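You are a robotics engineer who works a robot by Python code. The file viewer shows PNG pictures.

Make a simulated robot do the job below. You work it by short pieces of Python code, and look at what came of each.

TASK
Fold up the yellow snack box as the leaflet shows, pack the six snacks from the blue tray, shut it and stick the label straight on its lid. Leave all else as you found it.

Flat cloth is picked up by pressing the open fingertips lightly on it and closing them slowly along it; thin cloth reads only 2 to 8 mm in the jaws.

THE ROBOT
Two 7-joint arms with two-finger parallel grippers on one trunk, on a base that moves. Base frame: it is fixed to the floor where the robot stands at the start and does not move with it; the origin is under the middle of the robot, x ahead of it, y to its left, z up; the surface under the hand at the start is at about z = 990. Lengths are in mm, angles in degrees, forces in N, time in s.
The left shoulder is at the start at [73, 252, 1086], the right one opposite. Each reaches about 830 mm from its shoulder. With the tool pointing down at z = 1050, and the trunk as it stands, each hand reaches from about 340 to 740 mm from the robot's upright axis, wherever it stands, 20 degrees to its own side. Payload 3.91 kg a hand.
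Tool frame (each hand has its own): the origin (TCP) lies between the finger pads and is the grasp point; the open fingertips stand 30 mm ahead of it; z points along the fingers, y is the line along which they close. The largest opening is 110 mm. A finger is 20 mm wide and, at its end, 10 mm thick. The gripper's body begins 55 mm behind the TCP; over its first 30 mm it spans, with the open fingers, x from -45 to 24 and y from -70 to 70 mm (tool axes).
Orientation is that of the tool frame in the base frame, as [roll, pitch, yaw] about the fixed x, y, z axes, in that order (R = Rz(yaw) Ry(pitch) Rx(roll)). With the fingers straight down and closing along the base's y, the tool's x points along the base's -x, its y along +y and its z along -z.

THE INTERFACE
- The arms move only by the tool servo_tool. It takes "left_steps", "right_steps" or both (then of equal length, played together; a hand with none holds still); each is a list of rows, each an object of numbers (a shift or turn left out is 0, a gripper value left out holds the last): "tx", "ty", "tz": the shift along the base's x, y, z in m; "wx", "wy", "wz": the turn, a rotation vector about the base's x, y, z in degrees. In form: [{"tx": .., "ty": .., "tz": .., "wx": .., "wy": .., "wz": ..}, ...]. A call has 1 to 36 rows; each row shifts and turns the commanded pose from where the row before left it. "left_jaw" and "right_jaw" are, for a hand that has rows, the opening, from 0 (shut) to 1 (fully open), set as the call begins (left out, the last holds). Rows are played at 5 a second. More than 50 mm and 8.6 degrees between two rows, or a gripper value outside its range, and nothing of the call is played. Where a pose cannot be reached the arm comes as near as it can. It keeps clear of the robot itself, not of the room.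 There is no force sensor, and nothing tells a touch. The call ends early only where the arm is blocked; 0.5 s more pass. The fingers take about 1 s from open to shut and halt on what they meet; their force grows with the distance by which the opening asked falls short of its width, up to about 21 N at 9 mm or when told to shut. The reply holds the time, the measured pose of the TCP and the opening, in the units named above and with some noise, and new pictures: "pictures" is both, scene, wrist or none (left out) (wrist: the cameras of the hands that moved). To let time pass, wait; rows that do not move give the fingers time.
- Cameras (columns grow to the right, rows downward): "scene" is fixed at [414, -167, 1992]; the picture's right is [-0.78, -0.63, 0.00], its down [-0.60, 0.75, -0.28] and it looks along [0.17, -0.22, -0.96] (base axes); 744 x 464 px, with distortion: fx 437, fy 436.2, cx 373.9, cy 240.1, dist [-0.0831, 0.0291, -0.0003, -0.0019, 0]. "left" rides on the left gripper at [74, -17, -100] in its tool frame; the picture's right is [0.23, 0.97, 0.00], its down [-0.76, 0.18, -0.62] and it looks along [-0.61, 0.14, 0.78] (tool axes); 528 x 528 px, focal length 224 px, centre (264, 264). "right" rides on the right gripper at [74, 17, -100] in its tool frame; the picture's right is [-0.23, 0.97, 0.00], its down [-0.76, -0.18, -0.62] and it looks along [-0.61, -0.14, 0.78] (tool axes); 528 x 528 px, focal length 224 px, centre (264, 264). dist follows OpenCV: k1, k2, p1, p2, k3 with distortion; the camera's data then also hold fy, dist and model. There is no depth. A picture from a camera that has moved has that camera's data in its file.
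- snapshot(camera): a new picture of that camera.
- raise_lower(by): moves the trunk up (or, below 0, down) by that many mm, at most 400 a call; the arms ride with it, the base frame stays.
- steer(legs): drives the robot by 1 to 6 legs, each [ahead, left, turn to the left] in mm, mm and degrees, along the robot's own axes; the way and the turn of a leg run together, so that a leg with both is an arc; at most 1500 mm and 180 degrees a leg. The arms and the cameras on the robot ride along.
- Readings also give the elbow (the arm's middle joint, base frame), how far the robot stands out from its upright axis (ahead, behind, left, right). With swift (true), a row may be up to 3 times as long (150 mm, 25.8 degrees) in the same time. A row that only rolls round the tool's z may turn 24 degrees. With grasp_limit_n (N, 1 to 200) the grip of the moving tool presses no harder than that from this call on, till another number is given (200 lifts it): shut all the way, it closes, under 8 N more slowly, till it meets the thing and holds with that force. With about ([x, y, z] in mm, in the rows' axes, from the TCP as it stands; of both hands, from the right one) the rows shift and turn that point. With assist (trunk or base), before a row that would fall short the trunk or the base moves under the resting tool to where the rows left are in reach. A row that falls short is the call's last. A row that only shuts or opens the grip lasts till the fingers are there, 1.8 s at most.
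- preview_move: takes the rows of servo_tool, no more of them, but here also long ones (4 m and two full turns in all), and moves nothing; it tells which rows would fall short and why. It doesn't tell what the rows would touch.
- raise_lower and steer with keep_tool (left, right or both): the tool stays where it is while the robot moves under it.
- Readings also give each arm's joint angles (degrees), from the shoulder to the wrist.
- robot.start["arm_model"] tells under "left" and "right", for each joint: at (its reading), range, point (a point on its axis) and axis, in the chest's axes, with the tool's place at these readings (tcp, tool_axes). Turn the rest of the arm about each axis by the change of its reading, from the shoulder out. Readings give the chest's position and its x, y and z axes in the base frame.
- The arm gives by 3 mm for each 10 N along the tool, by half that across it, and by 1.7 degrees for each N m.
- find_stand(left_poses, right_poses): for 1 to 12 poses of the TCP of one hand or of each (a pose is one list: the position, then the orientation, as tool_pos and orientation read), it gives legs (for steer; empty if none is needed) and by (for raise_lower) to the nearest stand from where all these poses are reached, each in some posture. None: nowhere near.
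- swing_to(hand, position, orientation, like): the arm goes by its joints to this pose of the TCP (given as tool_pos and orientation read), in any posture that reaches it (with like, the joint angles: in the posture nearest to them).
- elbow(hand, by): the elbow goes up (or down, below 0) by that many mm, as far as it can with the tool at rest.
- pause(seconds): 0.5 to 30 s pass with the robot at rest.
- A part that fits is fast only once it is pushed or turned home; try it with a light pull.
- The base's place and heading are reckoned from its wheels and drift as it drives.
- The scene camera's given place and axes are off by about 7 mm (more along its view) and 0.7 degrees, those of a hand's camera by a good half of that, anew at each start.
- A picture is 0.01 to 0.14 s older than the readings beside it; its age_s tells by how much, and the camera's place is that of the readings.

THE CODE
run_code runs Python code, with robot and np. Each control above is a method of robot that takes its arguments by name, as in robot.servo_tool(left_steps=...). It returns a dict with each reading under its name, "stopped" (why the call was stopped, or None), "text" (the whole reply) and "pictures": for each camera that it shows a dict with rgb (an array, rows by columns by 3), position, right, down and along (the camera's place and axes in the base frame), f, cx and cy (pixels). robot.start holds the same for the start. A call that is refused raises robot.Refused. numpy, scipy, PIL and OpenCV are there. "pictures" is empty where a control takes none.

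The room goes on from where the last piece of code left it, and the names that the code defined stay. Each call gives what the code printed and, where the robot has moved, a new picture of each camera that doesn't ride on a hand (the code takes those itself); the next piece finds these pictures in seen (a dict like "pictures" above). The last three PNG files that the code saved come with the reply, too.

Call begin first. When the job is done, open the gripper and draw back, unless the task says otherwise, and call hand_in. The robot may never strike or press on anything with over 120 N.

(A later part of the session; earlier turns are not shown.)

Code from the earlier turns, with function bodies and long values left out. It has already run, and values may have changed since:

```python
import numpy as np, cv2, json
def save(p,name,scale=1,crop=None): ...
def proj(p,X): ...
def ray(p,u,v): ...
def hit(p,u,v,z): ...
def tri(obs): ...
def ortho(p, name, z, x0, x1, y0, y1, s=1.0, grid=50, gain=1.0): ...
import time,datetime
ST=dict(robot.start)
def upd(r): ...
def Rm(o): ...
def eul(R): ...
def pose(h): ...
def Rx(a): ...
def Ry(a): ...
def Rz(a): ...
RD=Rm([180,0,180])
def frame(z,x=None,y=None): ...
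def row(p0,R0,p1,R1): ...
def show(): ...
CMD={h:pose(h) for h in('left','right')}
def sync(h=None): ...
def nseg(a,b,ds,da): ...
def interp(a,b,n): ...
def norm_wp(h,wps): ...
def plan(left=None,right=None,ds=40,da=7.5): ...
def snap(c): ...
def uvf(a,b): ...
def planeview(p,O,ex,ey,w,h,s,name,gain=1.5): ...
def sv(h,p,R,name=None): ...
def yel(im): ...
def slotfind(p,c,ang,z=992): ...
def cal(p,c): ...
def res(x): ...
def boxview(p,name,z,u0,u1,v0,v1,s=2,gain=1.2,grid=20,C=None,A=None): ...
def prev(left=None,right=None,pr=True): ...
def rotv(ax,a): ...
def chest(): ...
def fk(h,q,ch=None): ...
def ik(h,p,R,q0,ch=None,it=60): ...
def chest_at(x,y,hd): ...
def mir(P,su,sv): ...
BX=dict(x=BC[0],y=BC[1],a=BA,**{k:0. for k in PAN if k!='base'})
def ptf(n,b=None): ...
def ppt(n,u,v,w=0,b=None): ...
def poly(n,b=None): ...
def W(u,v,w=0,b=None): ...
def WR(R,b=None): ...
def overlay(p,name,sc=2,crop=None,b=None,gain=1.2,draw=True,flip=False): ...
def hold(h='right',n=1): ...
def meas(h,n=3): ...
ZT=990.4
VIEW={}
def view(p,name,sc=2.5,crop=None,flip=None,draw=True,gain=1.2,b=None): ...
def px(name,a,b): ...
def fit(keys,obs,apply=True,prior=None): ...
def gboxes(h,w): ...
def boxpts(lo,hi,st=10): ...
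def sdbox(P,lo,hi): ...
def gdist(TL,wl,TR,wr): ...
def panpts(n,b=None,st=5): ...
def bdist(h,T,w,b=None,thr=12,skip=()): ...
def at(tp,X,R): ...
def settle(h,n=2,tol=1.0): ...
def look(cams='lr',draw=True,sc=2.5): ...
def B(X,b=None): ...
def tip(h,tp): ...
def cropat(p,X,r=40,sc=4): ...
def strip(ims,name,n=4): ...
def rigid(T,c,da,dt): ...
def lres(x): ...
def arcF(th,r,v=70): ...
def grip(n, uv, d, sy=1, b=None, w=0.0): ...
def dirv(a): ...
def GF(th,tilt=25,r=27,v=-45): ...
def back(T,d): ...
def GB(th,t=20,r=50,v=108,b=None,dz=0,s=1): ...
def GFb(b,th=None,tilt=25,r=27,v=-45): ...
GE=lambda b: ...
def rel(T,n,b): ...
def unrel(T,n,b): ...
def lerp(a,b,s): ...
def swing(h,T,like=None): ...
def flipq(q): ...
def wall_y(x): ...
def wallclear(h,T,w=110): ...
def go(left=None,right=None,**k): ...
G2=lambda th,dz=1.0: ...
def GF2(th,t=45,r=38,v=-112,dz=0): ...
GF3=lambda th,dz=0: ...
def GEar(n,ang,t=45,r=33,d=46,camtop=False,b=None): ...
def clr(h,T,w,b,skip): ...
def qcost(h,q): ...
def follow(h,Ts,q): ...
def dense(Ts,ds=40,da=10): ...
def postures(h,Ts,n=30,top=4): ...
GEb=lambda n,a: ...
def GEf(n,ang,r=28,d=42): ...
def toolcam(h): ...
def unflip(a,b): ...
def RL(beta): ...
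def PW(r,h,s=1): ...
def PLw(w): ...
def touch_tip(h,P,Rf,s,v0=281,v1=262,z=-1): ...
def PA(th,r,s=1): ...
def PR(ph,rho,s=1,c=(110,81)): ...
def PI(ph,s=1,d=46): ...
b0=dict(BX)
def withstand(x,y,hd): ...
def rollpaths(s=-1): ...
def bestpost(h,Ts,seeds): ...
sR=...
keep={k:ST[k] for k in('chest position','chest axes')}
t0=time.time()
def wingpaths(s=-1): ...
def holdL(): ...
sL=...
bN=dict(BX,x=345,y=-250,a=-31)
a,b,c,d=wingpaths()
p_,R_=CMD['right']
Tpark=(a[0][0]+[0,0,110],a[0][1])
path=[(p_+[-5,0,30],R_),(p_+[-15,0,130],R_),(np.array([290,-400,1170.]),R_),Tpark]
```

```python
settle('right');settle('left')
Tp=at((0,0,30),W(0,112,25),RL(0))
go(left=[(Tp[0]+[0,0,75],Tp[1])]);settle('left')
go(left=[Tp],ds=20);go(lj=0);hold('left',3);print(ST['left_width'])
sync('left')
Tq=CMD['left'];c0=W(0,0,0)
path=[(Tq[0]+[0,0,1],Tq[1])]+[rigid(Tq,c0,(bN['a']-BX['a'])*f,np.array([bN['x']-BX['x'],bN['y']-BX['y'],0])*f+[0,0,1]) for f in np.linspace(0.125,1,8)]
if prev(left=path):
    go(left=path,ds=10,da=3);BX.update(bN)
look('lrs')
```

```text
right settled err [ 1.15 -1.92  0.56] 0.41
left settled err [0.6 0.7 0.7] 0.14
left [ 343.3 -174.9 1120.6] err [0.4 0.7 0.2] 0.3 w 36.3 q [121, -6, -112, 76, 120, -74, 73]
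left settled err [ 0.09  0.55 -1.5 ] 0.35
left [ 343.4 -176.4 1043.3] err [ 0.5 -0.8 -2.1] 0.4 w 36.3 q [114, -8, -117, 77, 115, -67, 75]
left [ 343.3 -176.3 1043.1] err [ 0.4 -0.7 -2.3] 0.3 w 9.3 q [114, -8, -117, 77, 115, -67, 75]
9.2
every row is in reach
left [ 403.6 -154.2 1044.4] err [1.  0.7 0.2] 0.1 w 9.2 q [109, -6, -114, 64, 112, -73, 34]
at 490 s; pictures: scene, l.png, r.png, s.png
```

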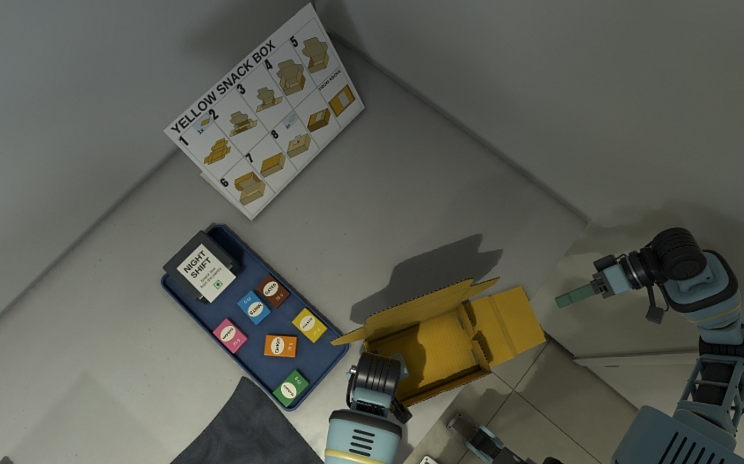

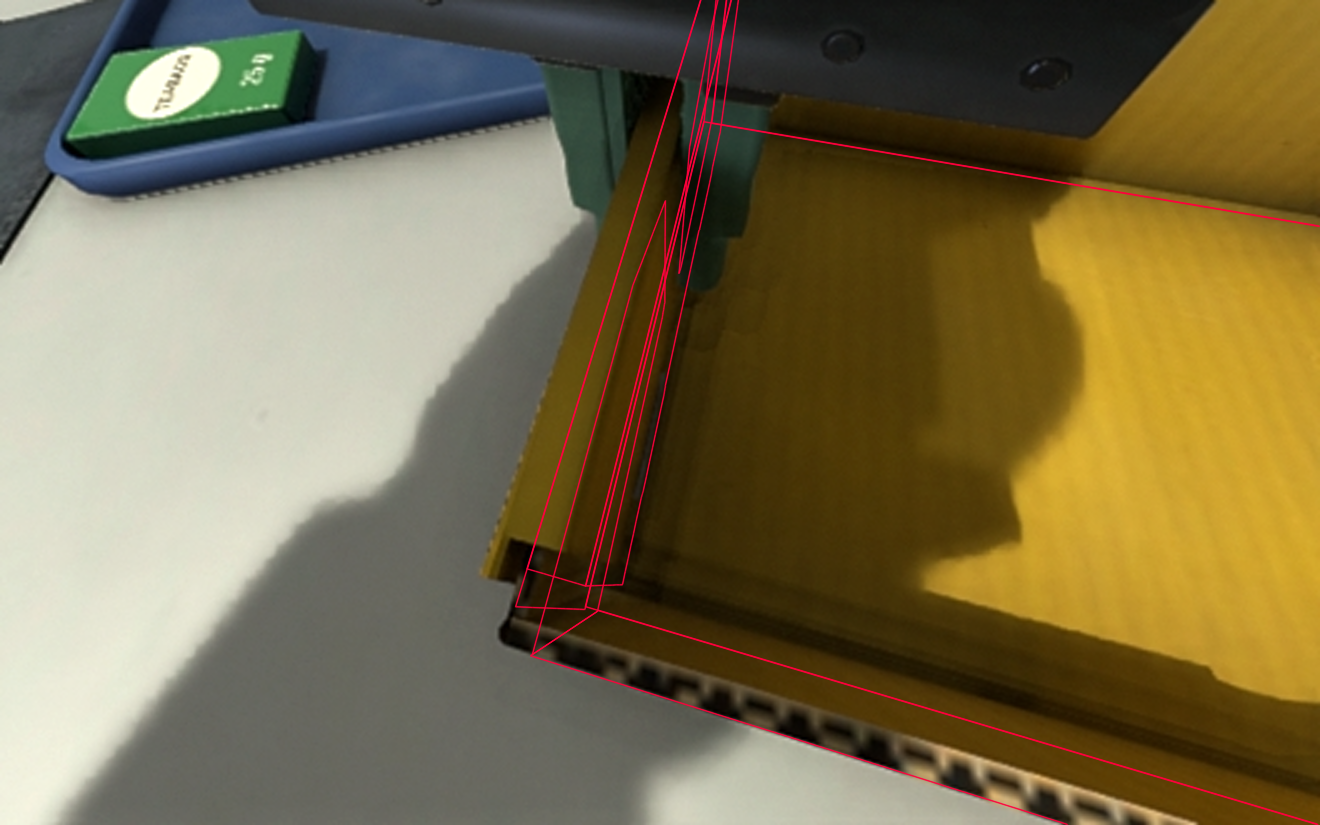

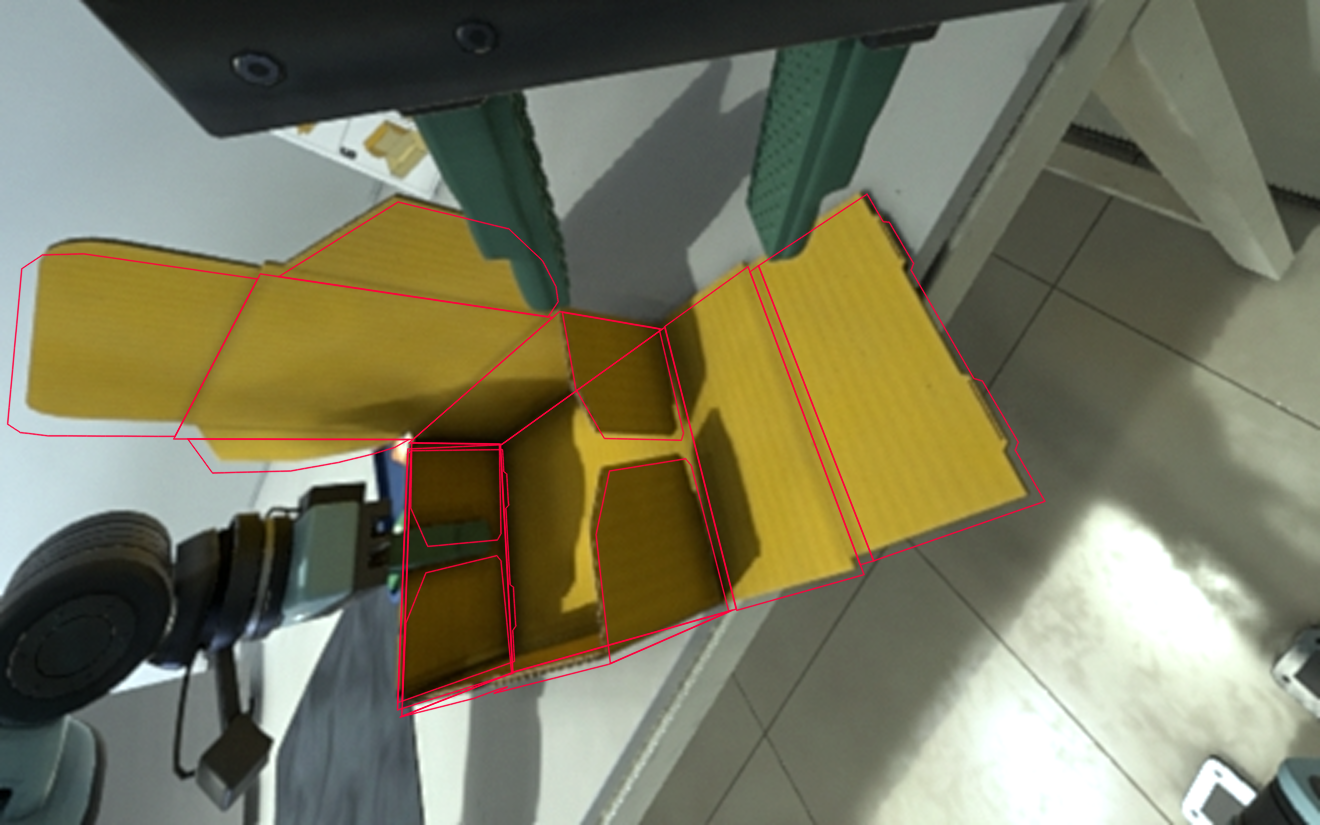

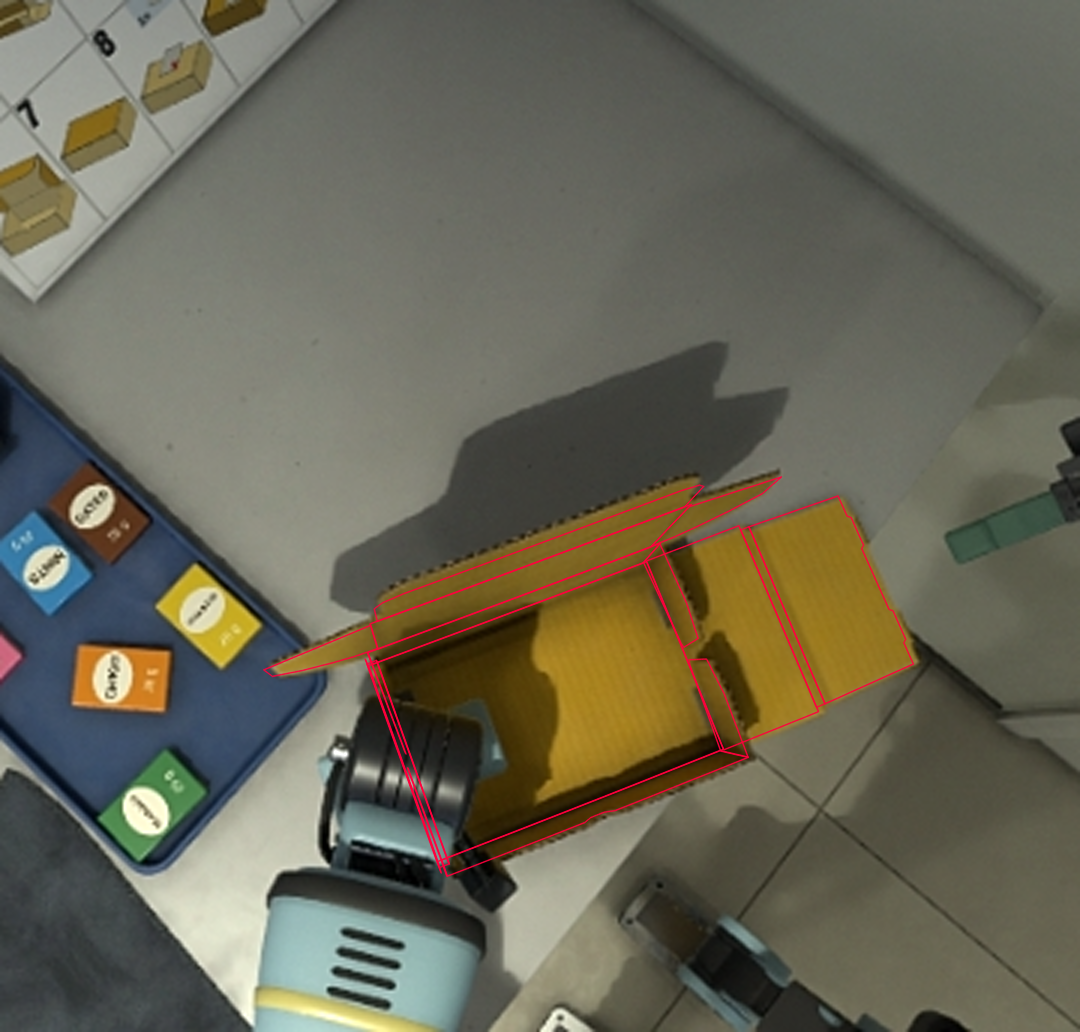

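```python
go(left=(CMD['left'][0]+[0,0,-1],None),lj=36);hold('left',2)
TLh=holdL();print(bdist('left',TLh,50,thr=15))
upv=lambda T,d:(T[0]+[0,0,d],T[1])
go(left=[upv(CMD['left'],80)],ds=20)
mid_=at((0,0,30),W(-5,80,108),WR(Rx(-6)@Rz(-45)@RD))
path=[mid_,upv(TLh,100)]
print([clr('left',T,50,BX,()) for T in dense([CMD['left']]+path,20,10)])
if prev(left=path+[TLh]):
    go(left=path,lj=50);settle('left');go(left=[upv(TLh,15)],ds=25);settle('left')
look('lr')
```

```text
left [ 403.3 -153.3 1044.9] err [0.7 1.6 1.7] 0.1 w 36.3 q [108, -6, -114, 64, 112, -73, 34]
[(0, 'f+', 'base'), (0, 'f-', 'base'), (2, 'f+', 'table'), (2, 'f-', 'table'), (9, 'body', 'B'), (9, 'body', 'lid')]
left [ 402.9 -153.9 1125.7] err [0.3 1.  2.5] 0.0 w 36.3 q [116, -5, -109, 64, 116, -80, 33]
[(30, 'f-', 'Il'), (28, 'f+', 'Ol'), (25, 'f+', 'Ol'), (25, 'f+', 'Il'), (25, 'f+', 'Il'), (24, 'body', 'Dl'), (19, 'body', 'lid'), (15, 'body', 'lid'), (13, 'body', 'lid'), (12, 'body', 'lid'), (12, 'body', 'lid')]
every row is in reach
left [ 378.5 -218.  1125.1] err [0.3 0.1 1.3] 0.3 w 49.8 q [107, -9, -96, 58, 112, -82, -55]
left settled err [-0.48  0.17  0.78] 0.41
left [ 378.5 -217.3 1038.6] err [ 0.3  0.8 -0.2] 0.4 w 49.8 q [99, -9, -100, 58, 107, -75, -56]
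left settled err [ 0.22  0.47 -0.22] 0.56
at 497 s; pictures: scene, l.png, r.png
```

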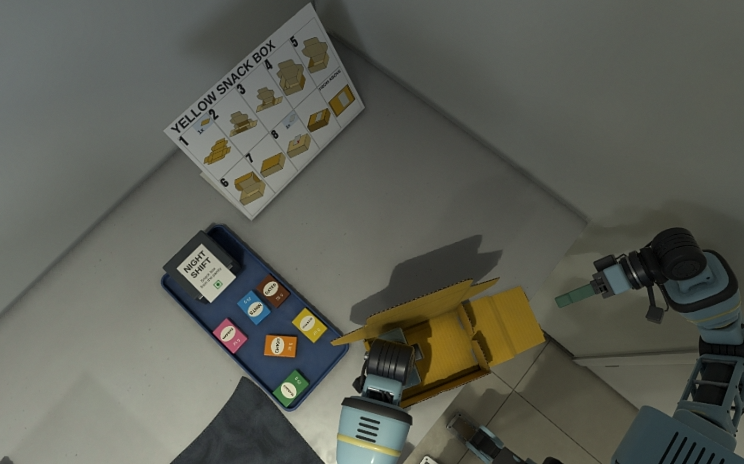

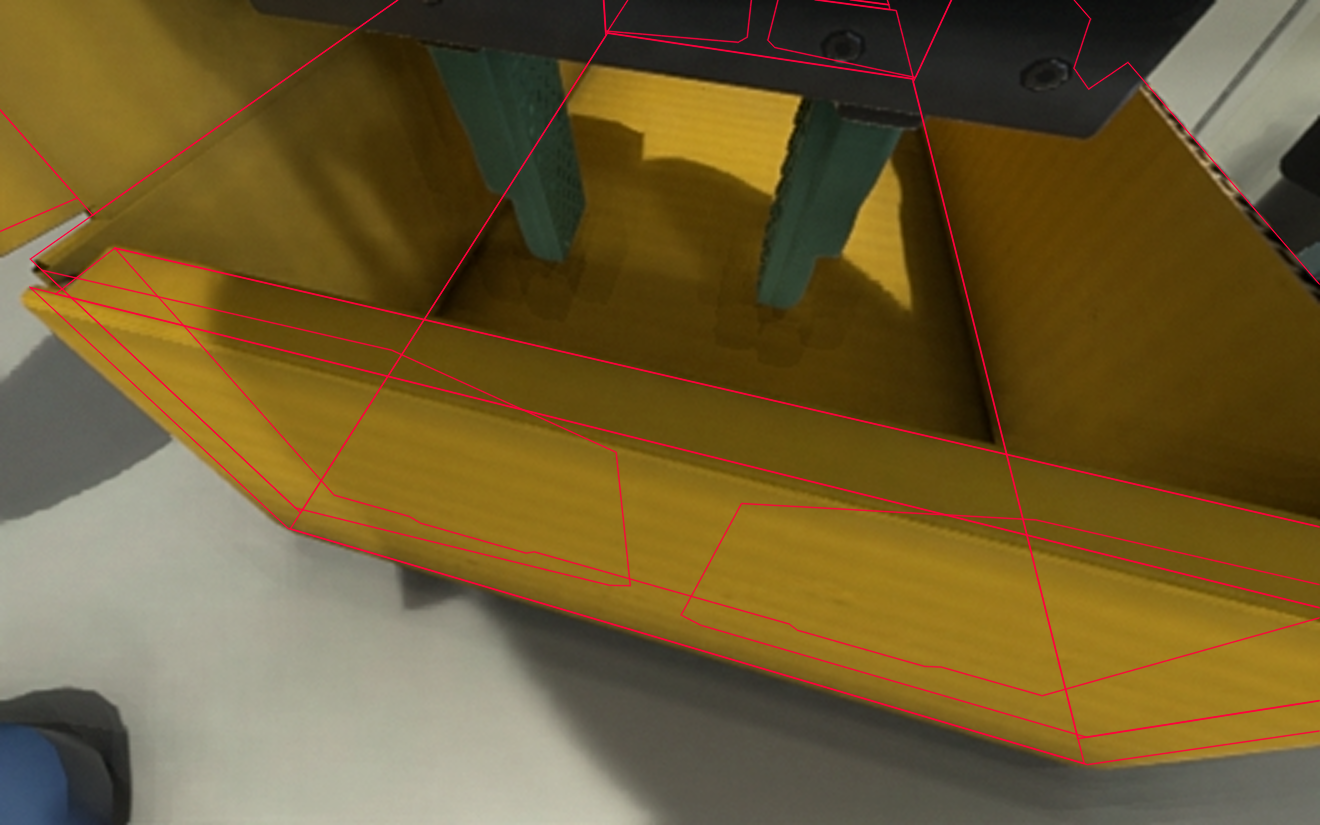

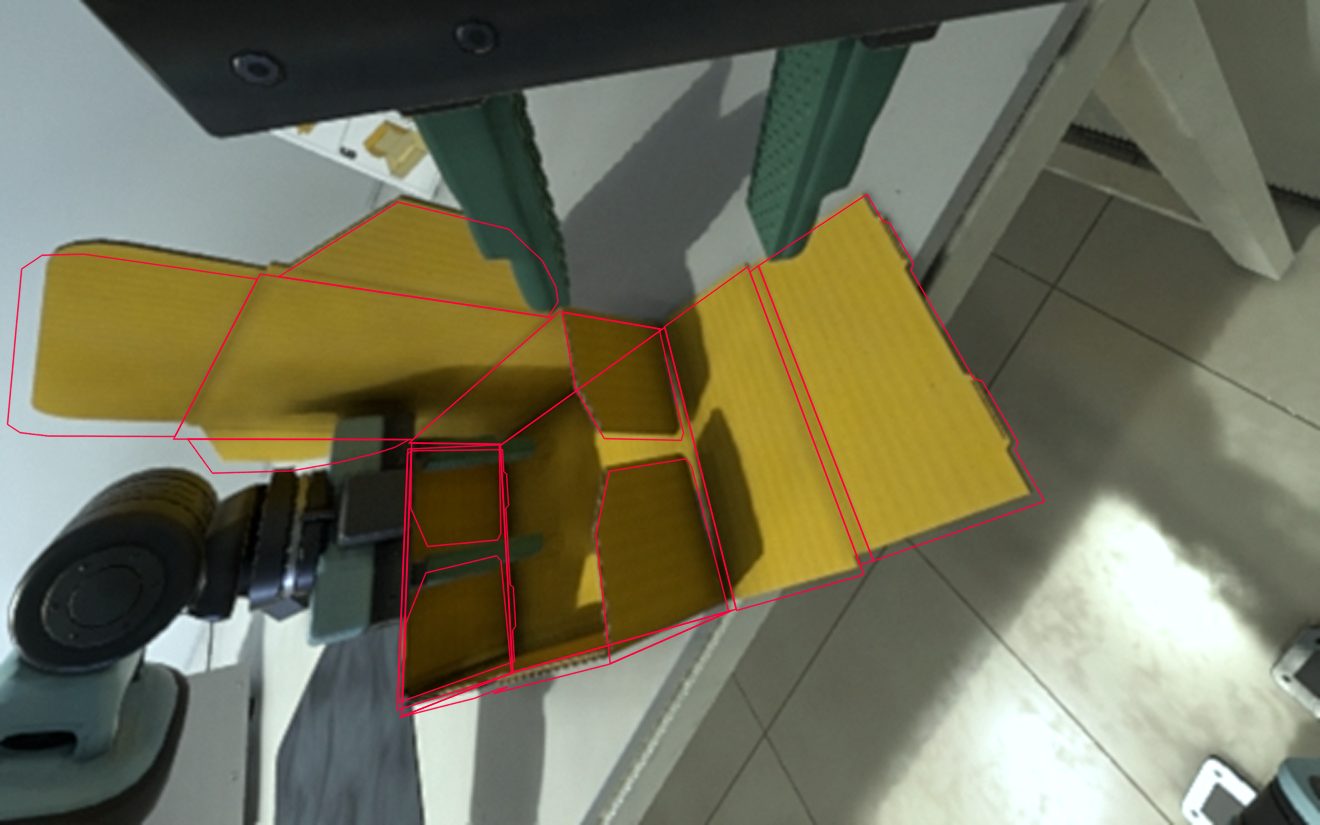

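```python
go(left=[upv(TLh,3),upv(TLh,-5)],ds=5)
a,b,c,d=wingpaths()
go(right=[a[0]],ds=25);settle('right')
look('r')
```

```text
left [ 377.6 -218.3 1024.8] err [-0.6 -0.2  6. ] 0.3 w 49.9 q [98, -10, -102, 57, 107, -74, -57]
right [ 191.1 -504.8 1060.8] err [-1.4 -0.9  1. ] 0.4 w 50.0 q [-28, 49, 50, 123, 107, -83, 36]
right settled err [ 0.35 -0.72 -0.44] 0.25
at 501 s; pictures: scene, r.png
```

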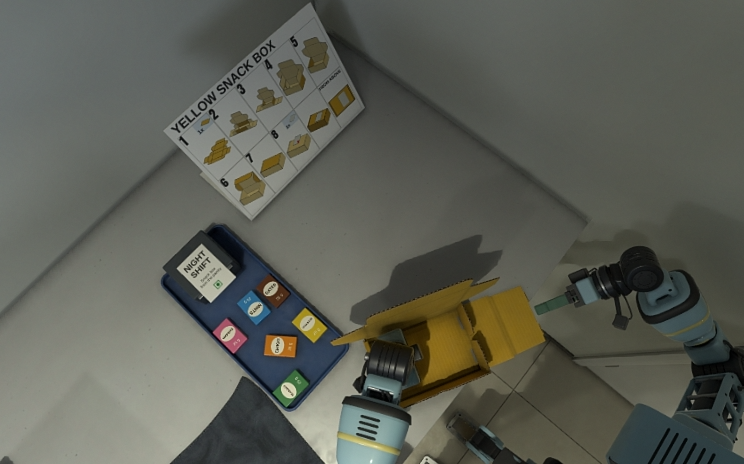

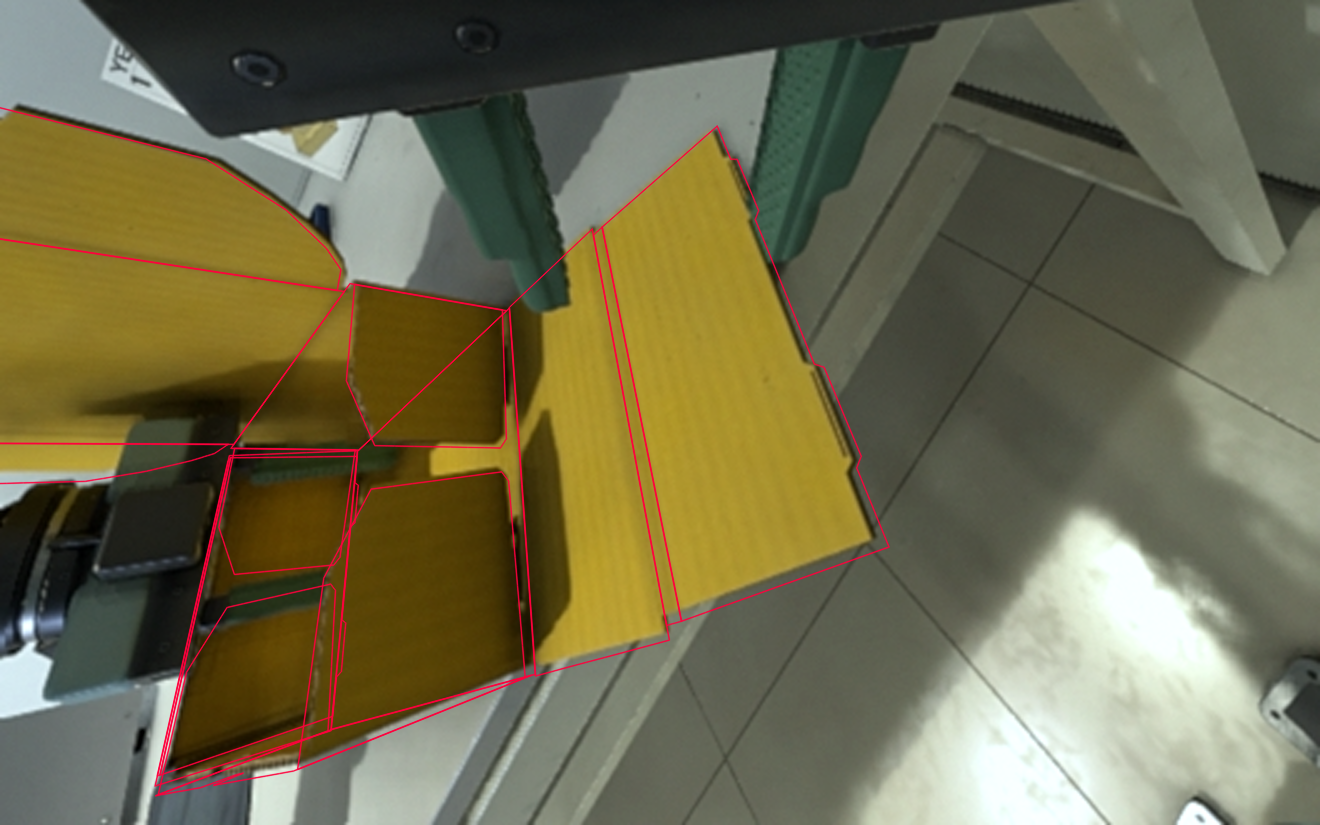

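```python
fit(['x','y','a','Or'],[('r','Ir',(67.5,-274,1.3),(713,127)),('r','Ir',(-67.5,-274,1.3),(871,539)),('r','Or',(-74.5,-191,1.3),(664,633)),('r','Or',(74.5,-191,1.3),(592,229)),('r','base',(-74.5,-113,1.3),(531,664)),('r','base',(74.5,-113,1.3),(508,309))])
for q in[(445,815),(520,690),(860,190)]:
    p,u,v=px('r',*q);X=hit(p,u,v,ZT);print(X,B(X))
view(VIEW['r'][0],'r')
```

```text
{'x': 348.5, 'y': -250.6, 'a': -31.5, 'Or': 0.1} res [-0.1, 0.1, -1.2, 0.2, 1.7, -0.2, 1.5, 0.9, 1.0, -1.4, 0.8, 2.0]
[ 232.82 -223.39  990.4 ] [-112.85  -37.29    0.  ]
[ 226.69 -295.34  990.4 ] [ -80.43 -101.82    0.  ]
[ 195.41 -521.58  990.4 ] [  11.27 -311.      0.  ]
at 501 s; pictures: r.png
```

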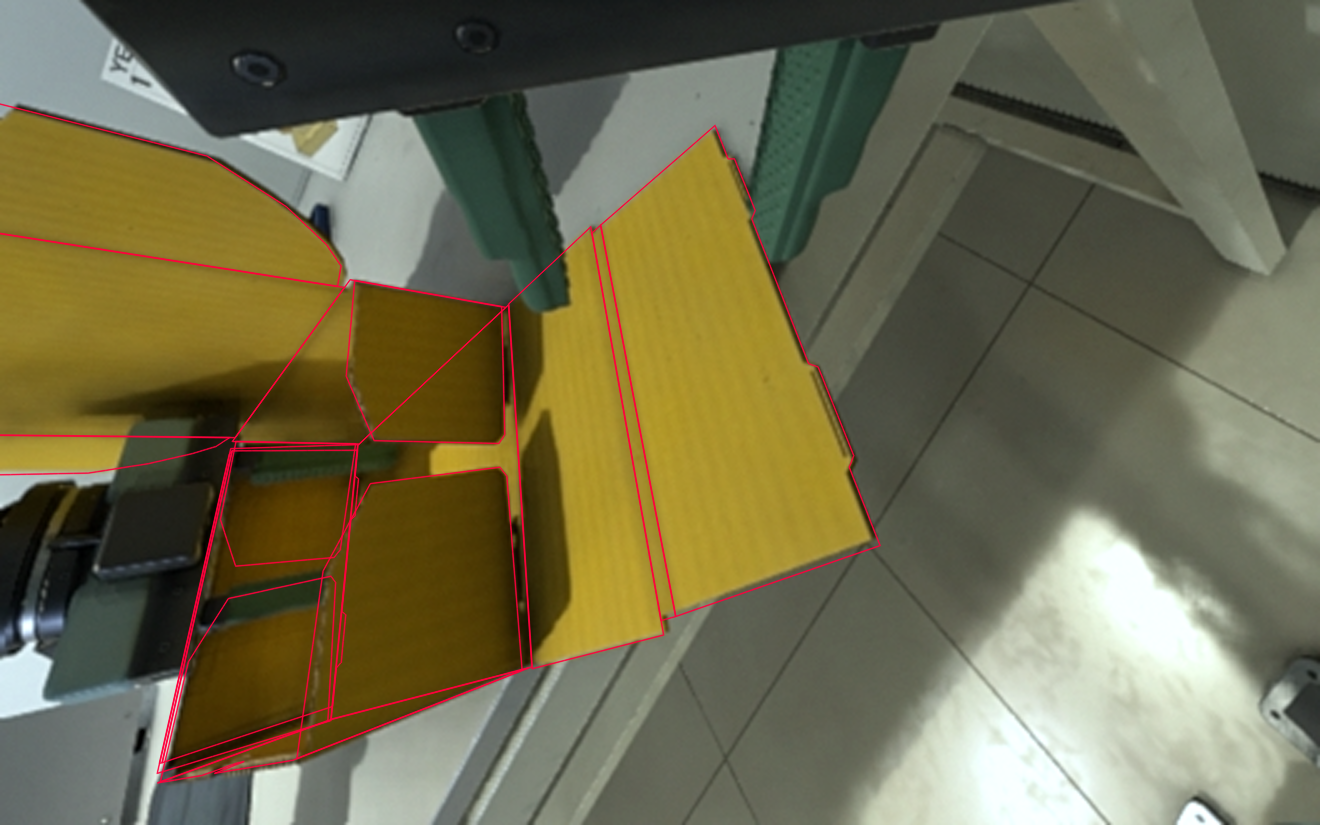

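```python
du=lambda T,d:(T[0]+WR(np.eye(3))@[d,0,0],T[1])
a,b,c,d=[[du(T,-10) for T in x] for x in wingpaths()]
go(right=a,ds=12)
p=cal(snap('right'),'right');view(p,'r1',draw=False)
go(right=b,ds=12)
look('r',draw=False)
```

```text
right [ 199.  -475.1 1014.7] err [0.4 0.6 0.9] 0.3 w 50.0 q [-27, 46, 40, 125, 99, -76, 35]
right [ 209.6 -458.2 1095.4] err [-0.7 -1.6  0.6] 0.3 w 50.1 q [-24, 54, 45, 130, 104, -78, 48]
at 505 s; pictures: scene, r1.png, r.png
```

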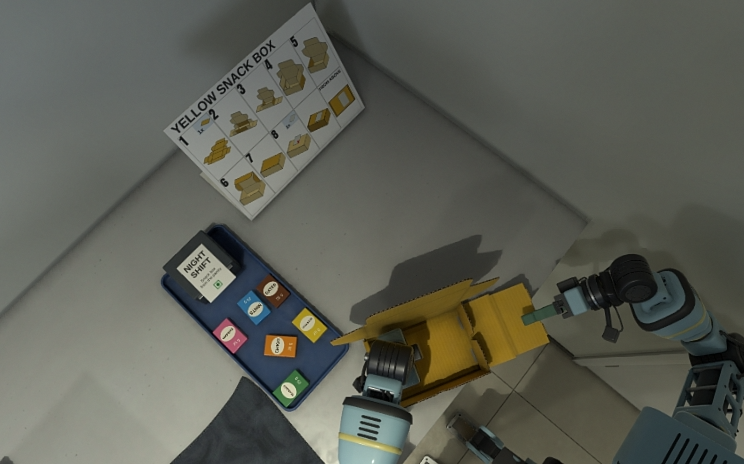

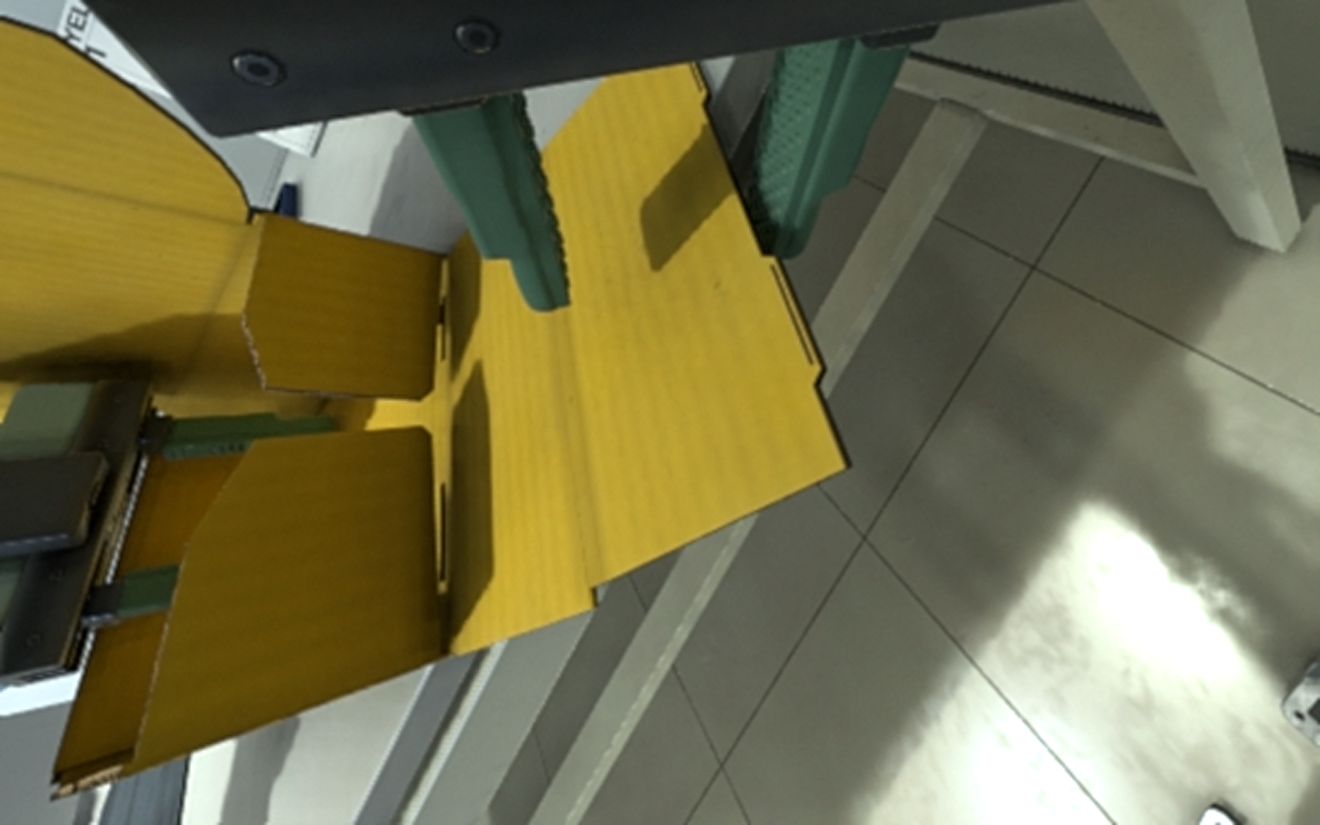

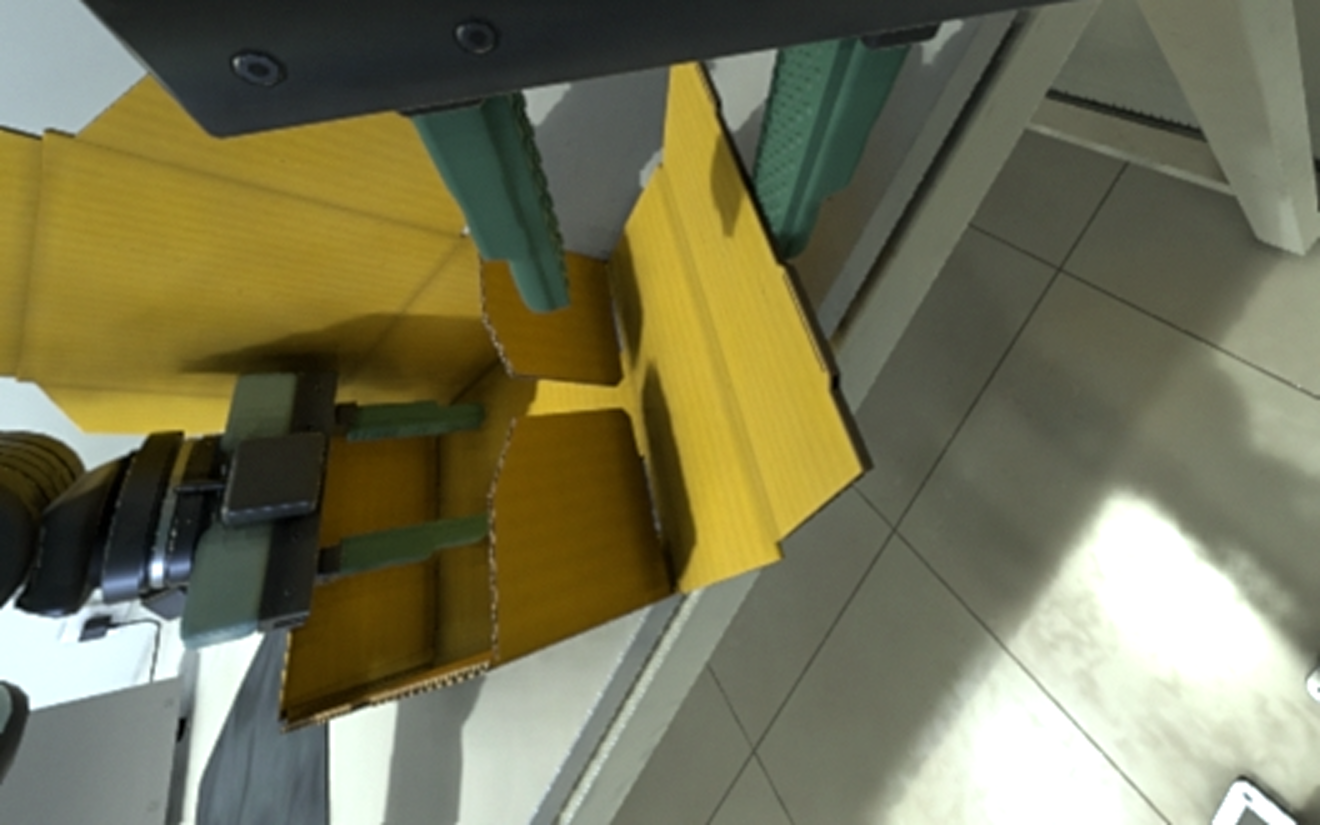

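```python
go(right=c,ds=8)
p=cal(snap('right'),'right');view(p,'r1',draw=False)
go(right=d[:4],ds=12,da=5)
look('r',draw=False)
```

```text
right [ 219.2 -440.8 1102.7] err [-1.  -0.3  1.8] 0.3 w 50.1 q [-22, 57, 41, 131, 103, -75, 52]
right [ 265.9 -367.7 1148.7] err [ 0.7 -0.5 -1.4] 0.4 w 50.4 q [-21, 114, 34, 130, 111, -62, 81]
at 509 s; pictures: scene, r1.png, r.png
```

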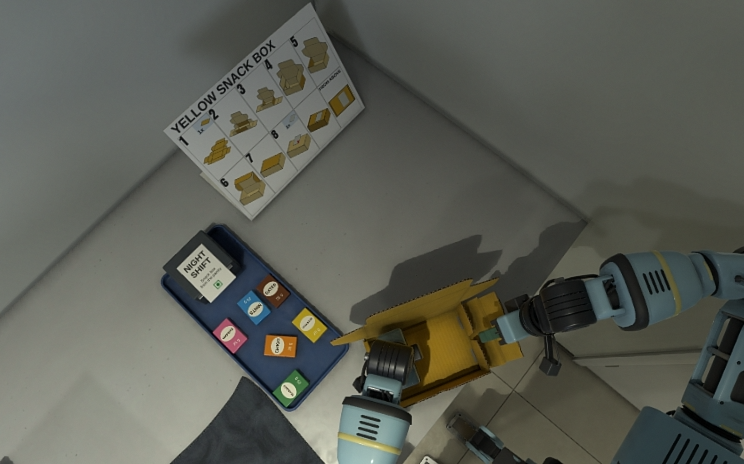

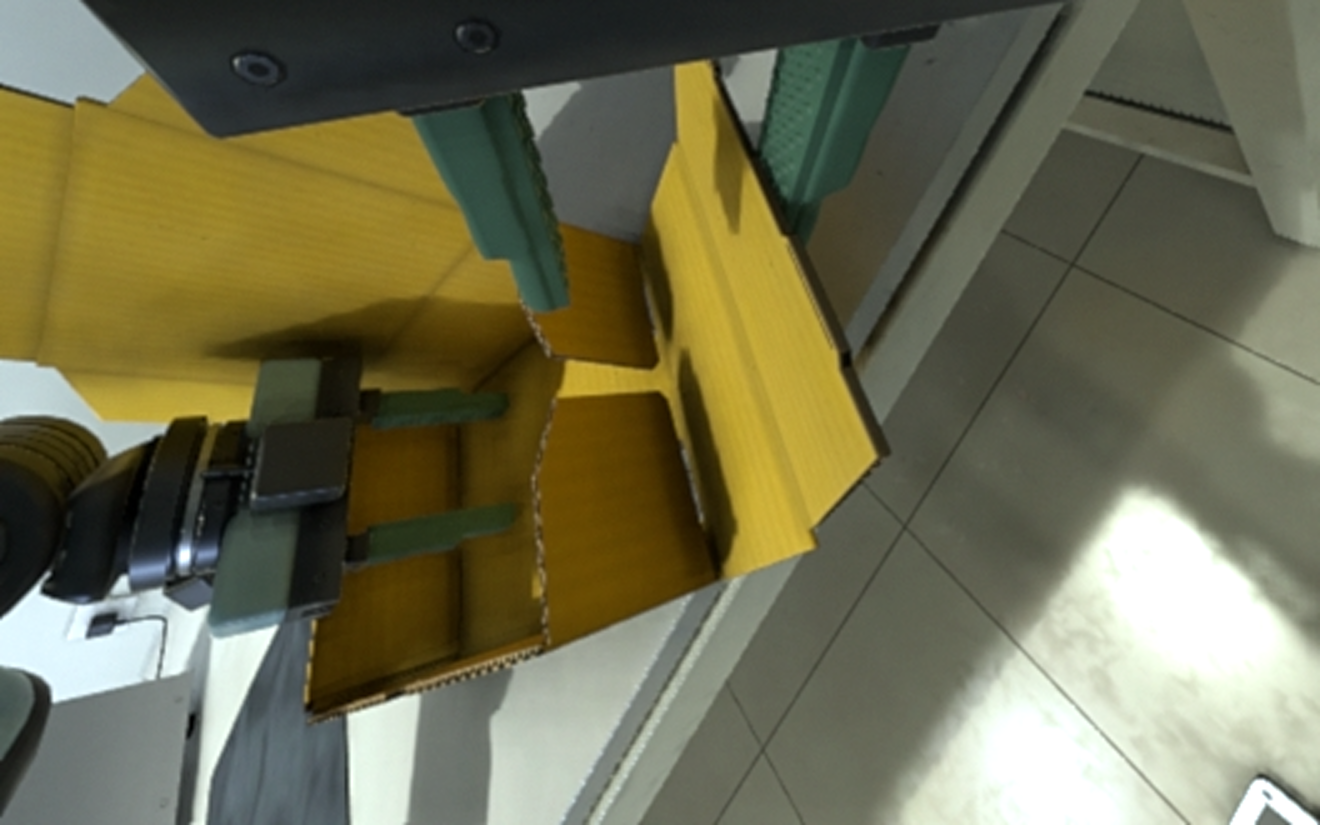

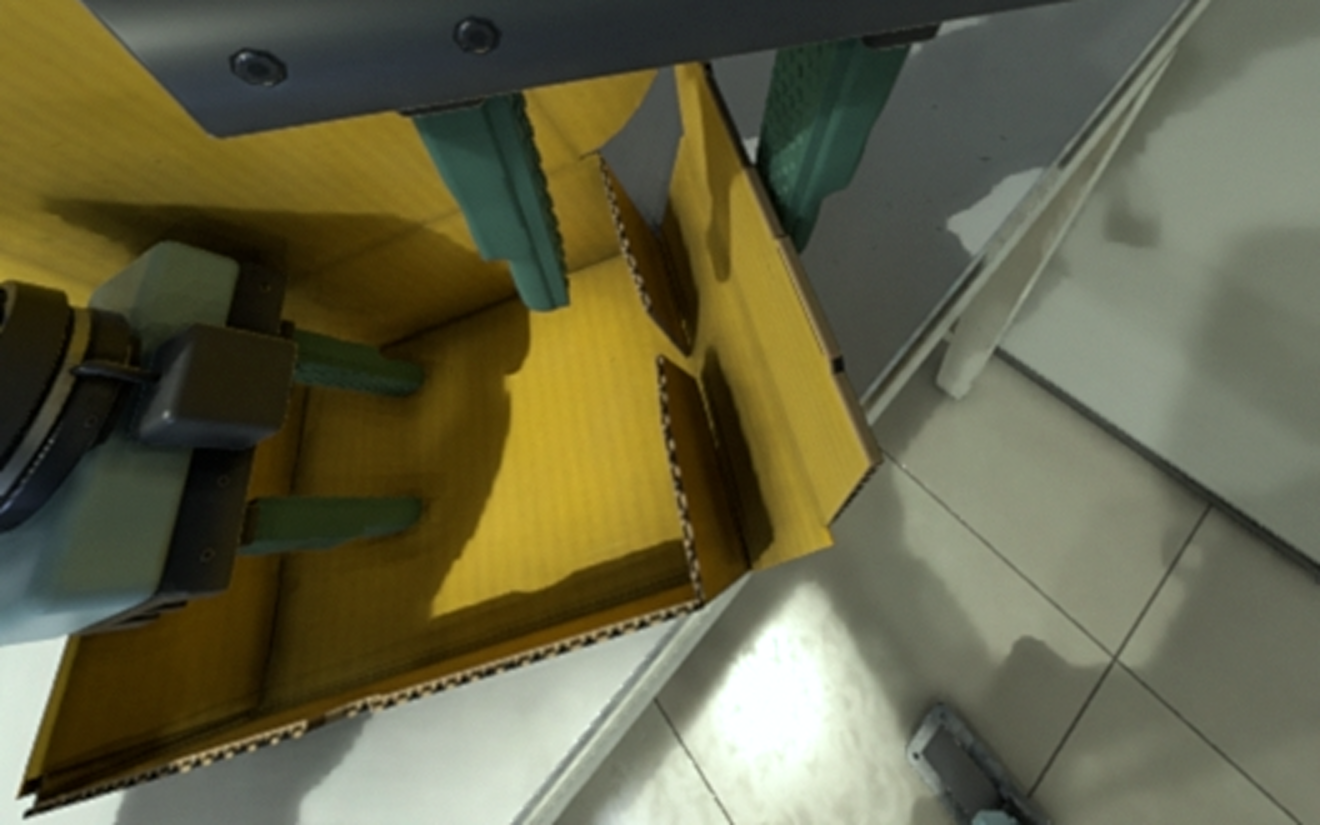

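```python
go(right=d[4:],ds=12,da=5)
p=cal(snap('right'),'right');view(p,'r1',draw=False)
Pp=(0,-25,30)
rel_=[du(at(Pp,PA(th,132,-1),RL(-be)),-10) for th,be in[(85,0),(70,0),(60,5)]]
go(right=rel_,ds=15)
look('r',draw=False)
```

```text
right [ 299.6 -314.5 1152.5] err [ 0.9 -1.8  1.1] 0.2 w 50.4 q [-33, 139, 43, 118, 119, -68, 88]
right [ 257.8 -378.7 1137.1] err [-0.2  0.3 -1. ] 0.3 w 50.3 q [-28, 121, 37, 127, 110, -69, 84]
at 513 s; pictures: scene, r1.png, r.png
```

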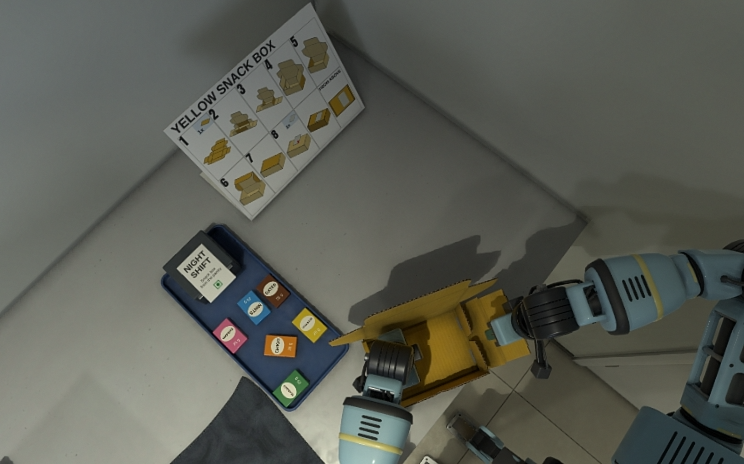

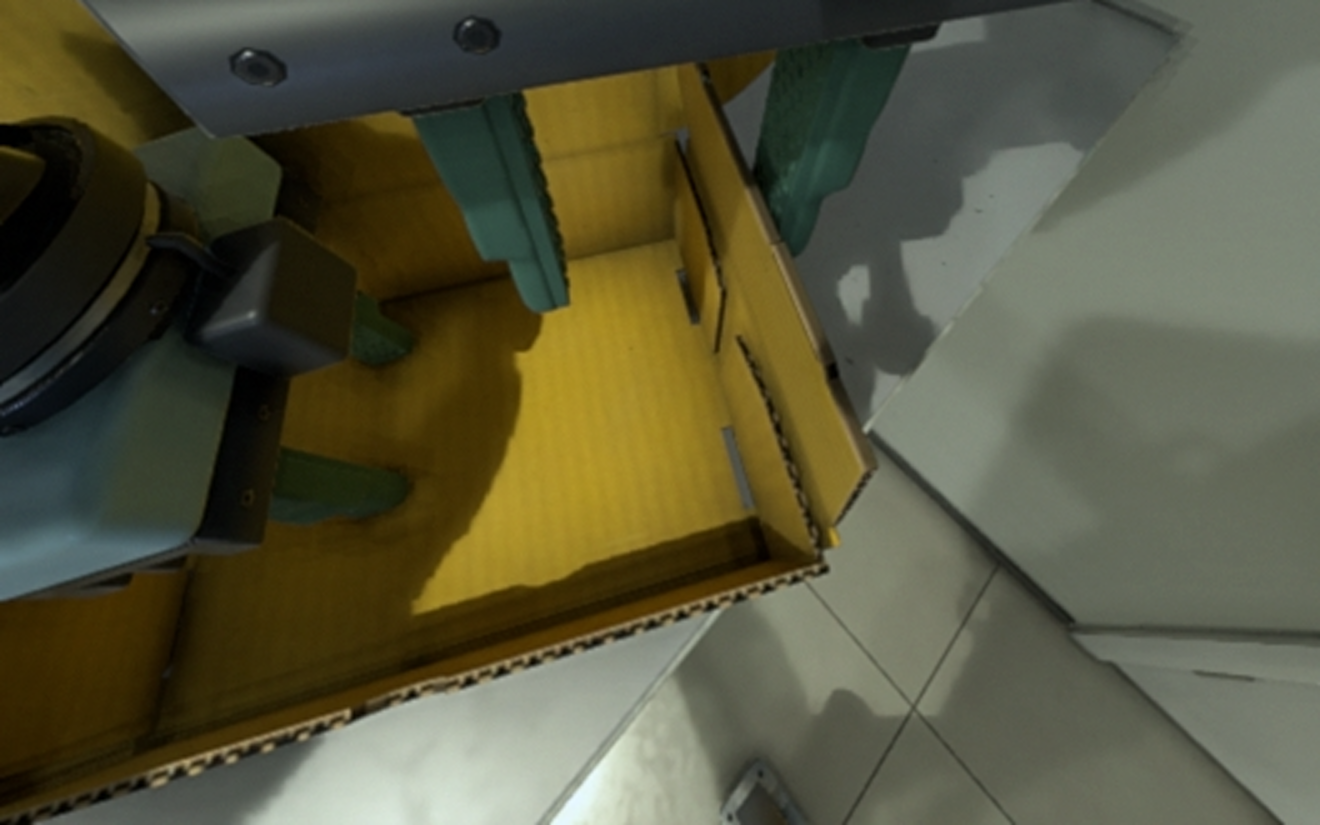

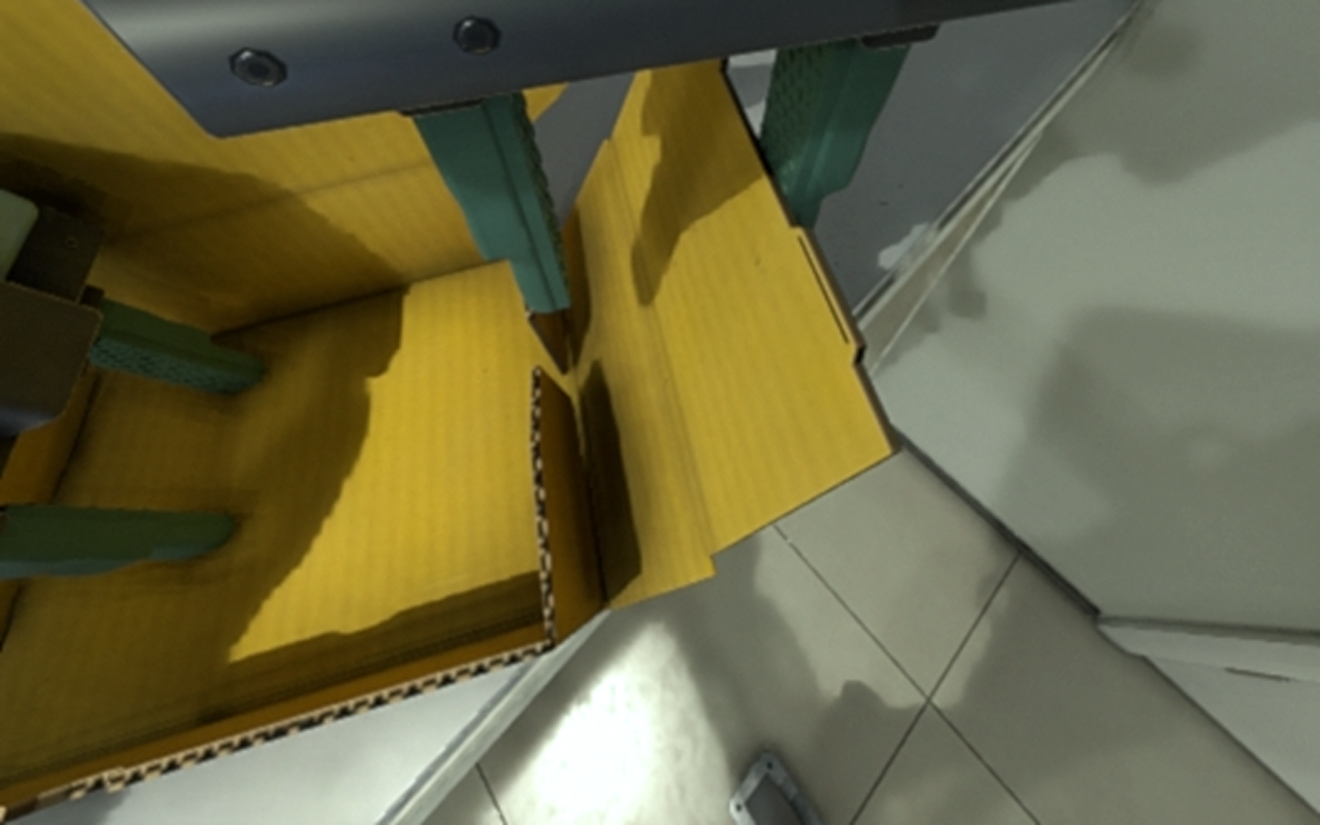

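```python
fit(['x','y','a','F'],[('r1','base',(52,-104.5,1.3),(677,271)),('r1','base',(25,-104.5,1.3),(690,324)),('r1','base',(-25,-104.5,1.3),(722,429)),('r1','base',(-52,-104.5,1.3),(746,509)),('r1','F',(-152,-111,0),(827,568))],apply=False)
path=[du(at(Pp,W(0,-205,110),RL(-5)),-10),du(at(Pp,W(0,-225,112),RL(-3)),-10),du(at(Pp,W(0,-228,150),RL(0)),-5)]
go(right=path,ds=12)
Qb=(0,41.,30);Qp=(0,31.,30)
print(B(at(Qb,W(0,-230,150),RL(0))[0]+RL(0)@np.array(Qb)),RL(0)@[0,1,0],WR(np.eye(3))@[0,1,0])
go(right=[at(Qb,W(0,-230,150),RL(0))],rj=62);settle('right')
look('r',draw=True)
```

```text
{'x': 351.3, 'y': -249.4, 'a': -32.1, 'F': 86.8} res [-0.2, -1.3, -0.4, 0.2, 0.4, -1.6, 2.1, 1.7, -0.5, 0.2]
right [ 238.2 -422.2 1169.7] err [ 0.2 -1.2 -0.7] 0.2 w 50.0 q [-18, 115, 33, 127, 112, -82, 79]
[   0. -230.  150.] [0.52 0.85 0.  ] [0.52 0.85 0.  ]
right [ 205.6 -482.8 1171.4] err [-1.1 -1.2  1. ] 0.3 w 62.1 q [-3, 96, 28, 129, 106, -99, 74]
right settled err [-0.43 -0.1   0.2 ] 0.25
at 517 s; pictures: scene, r.png
```

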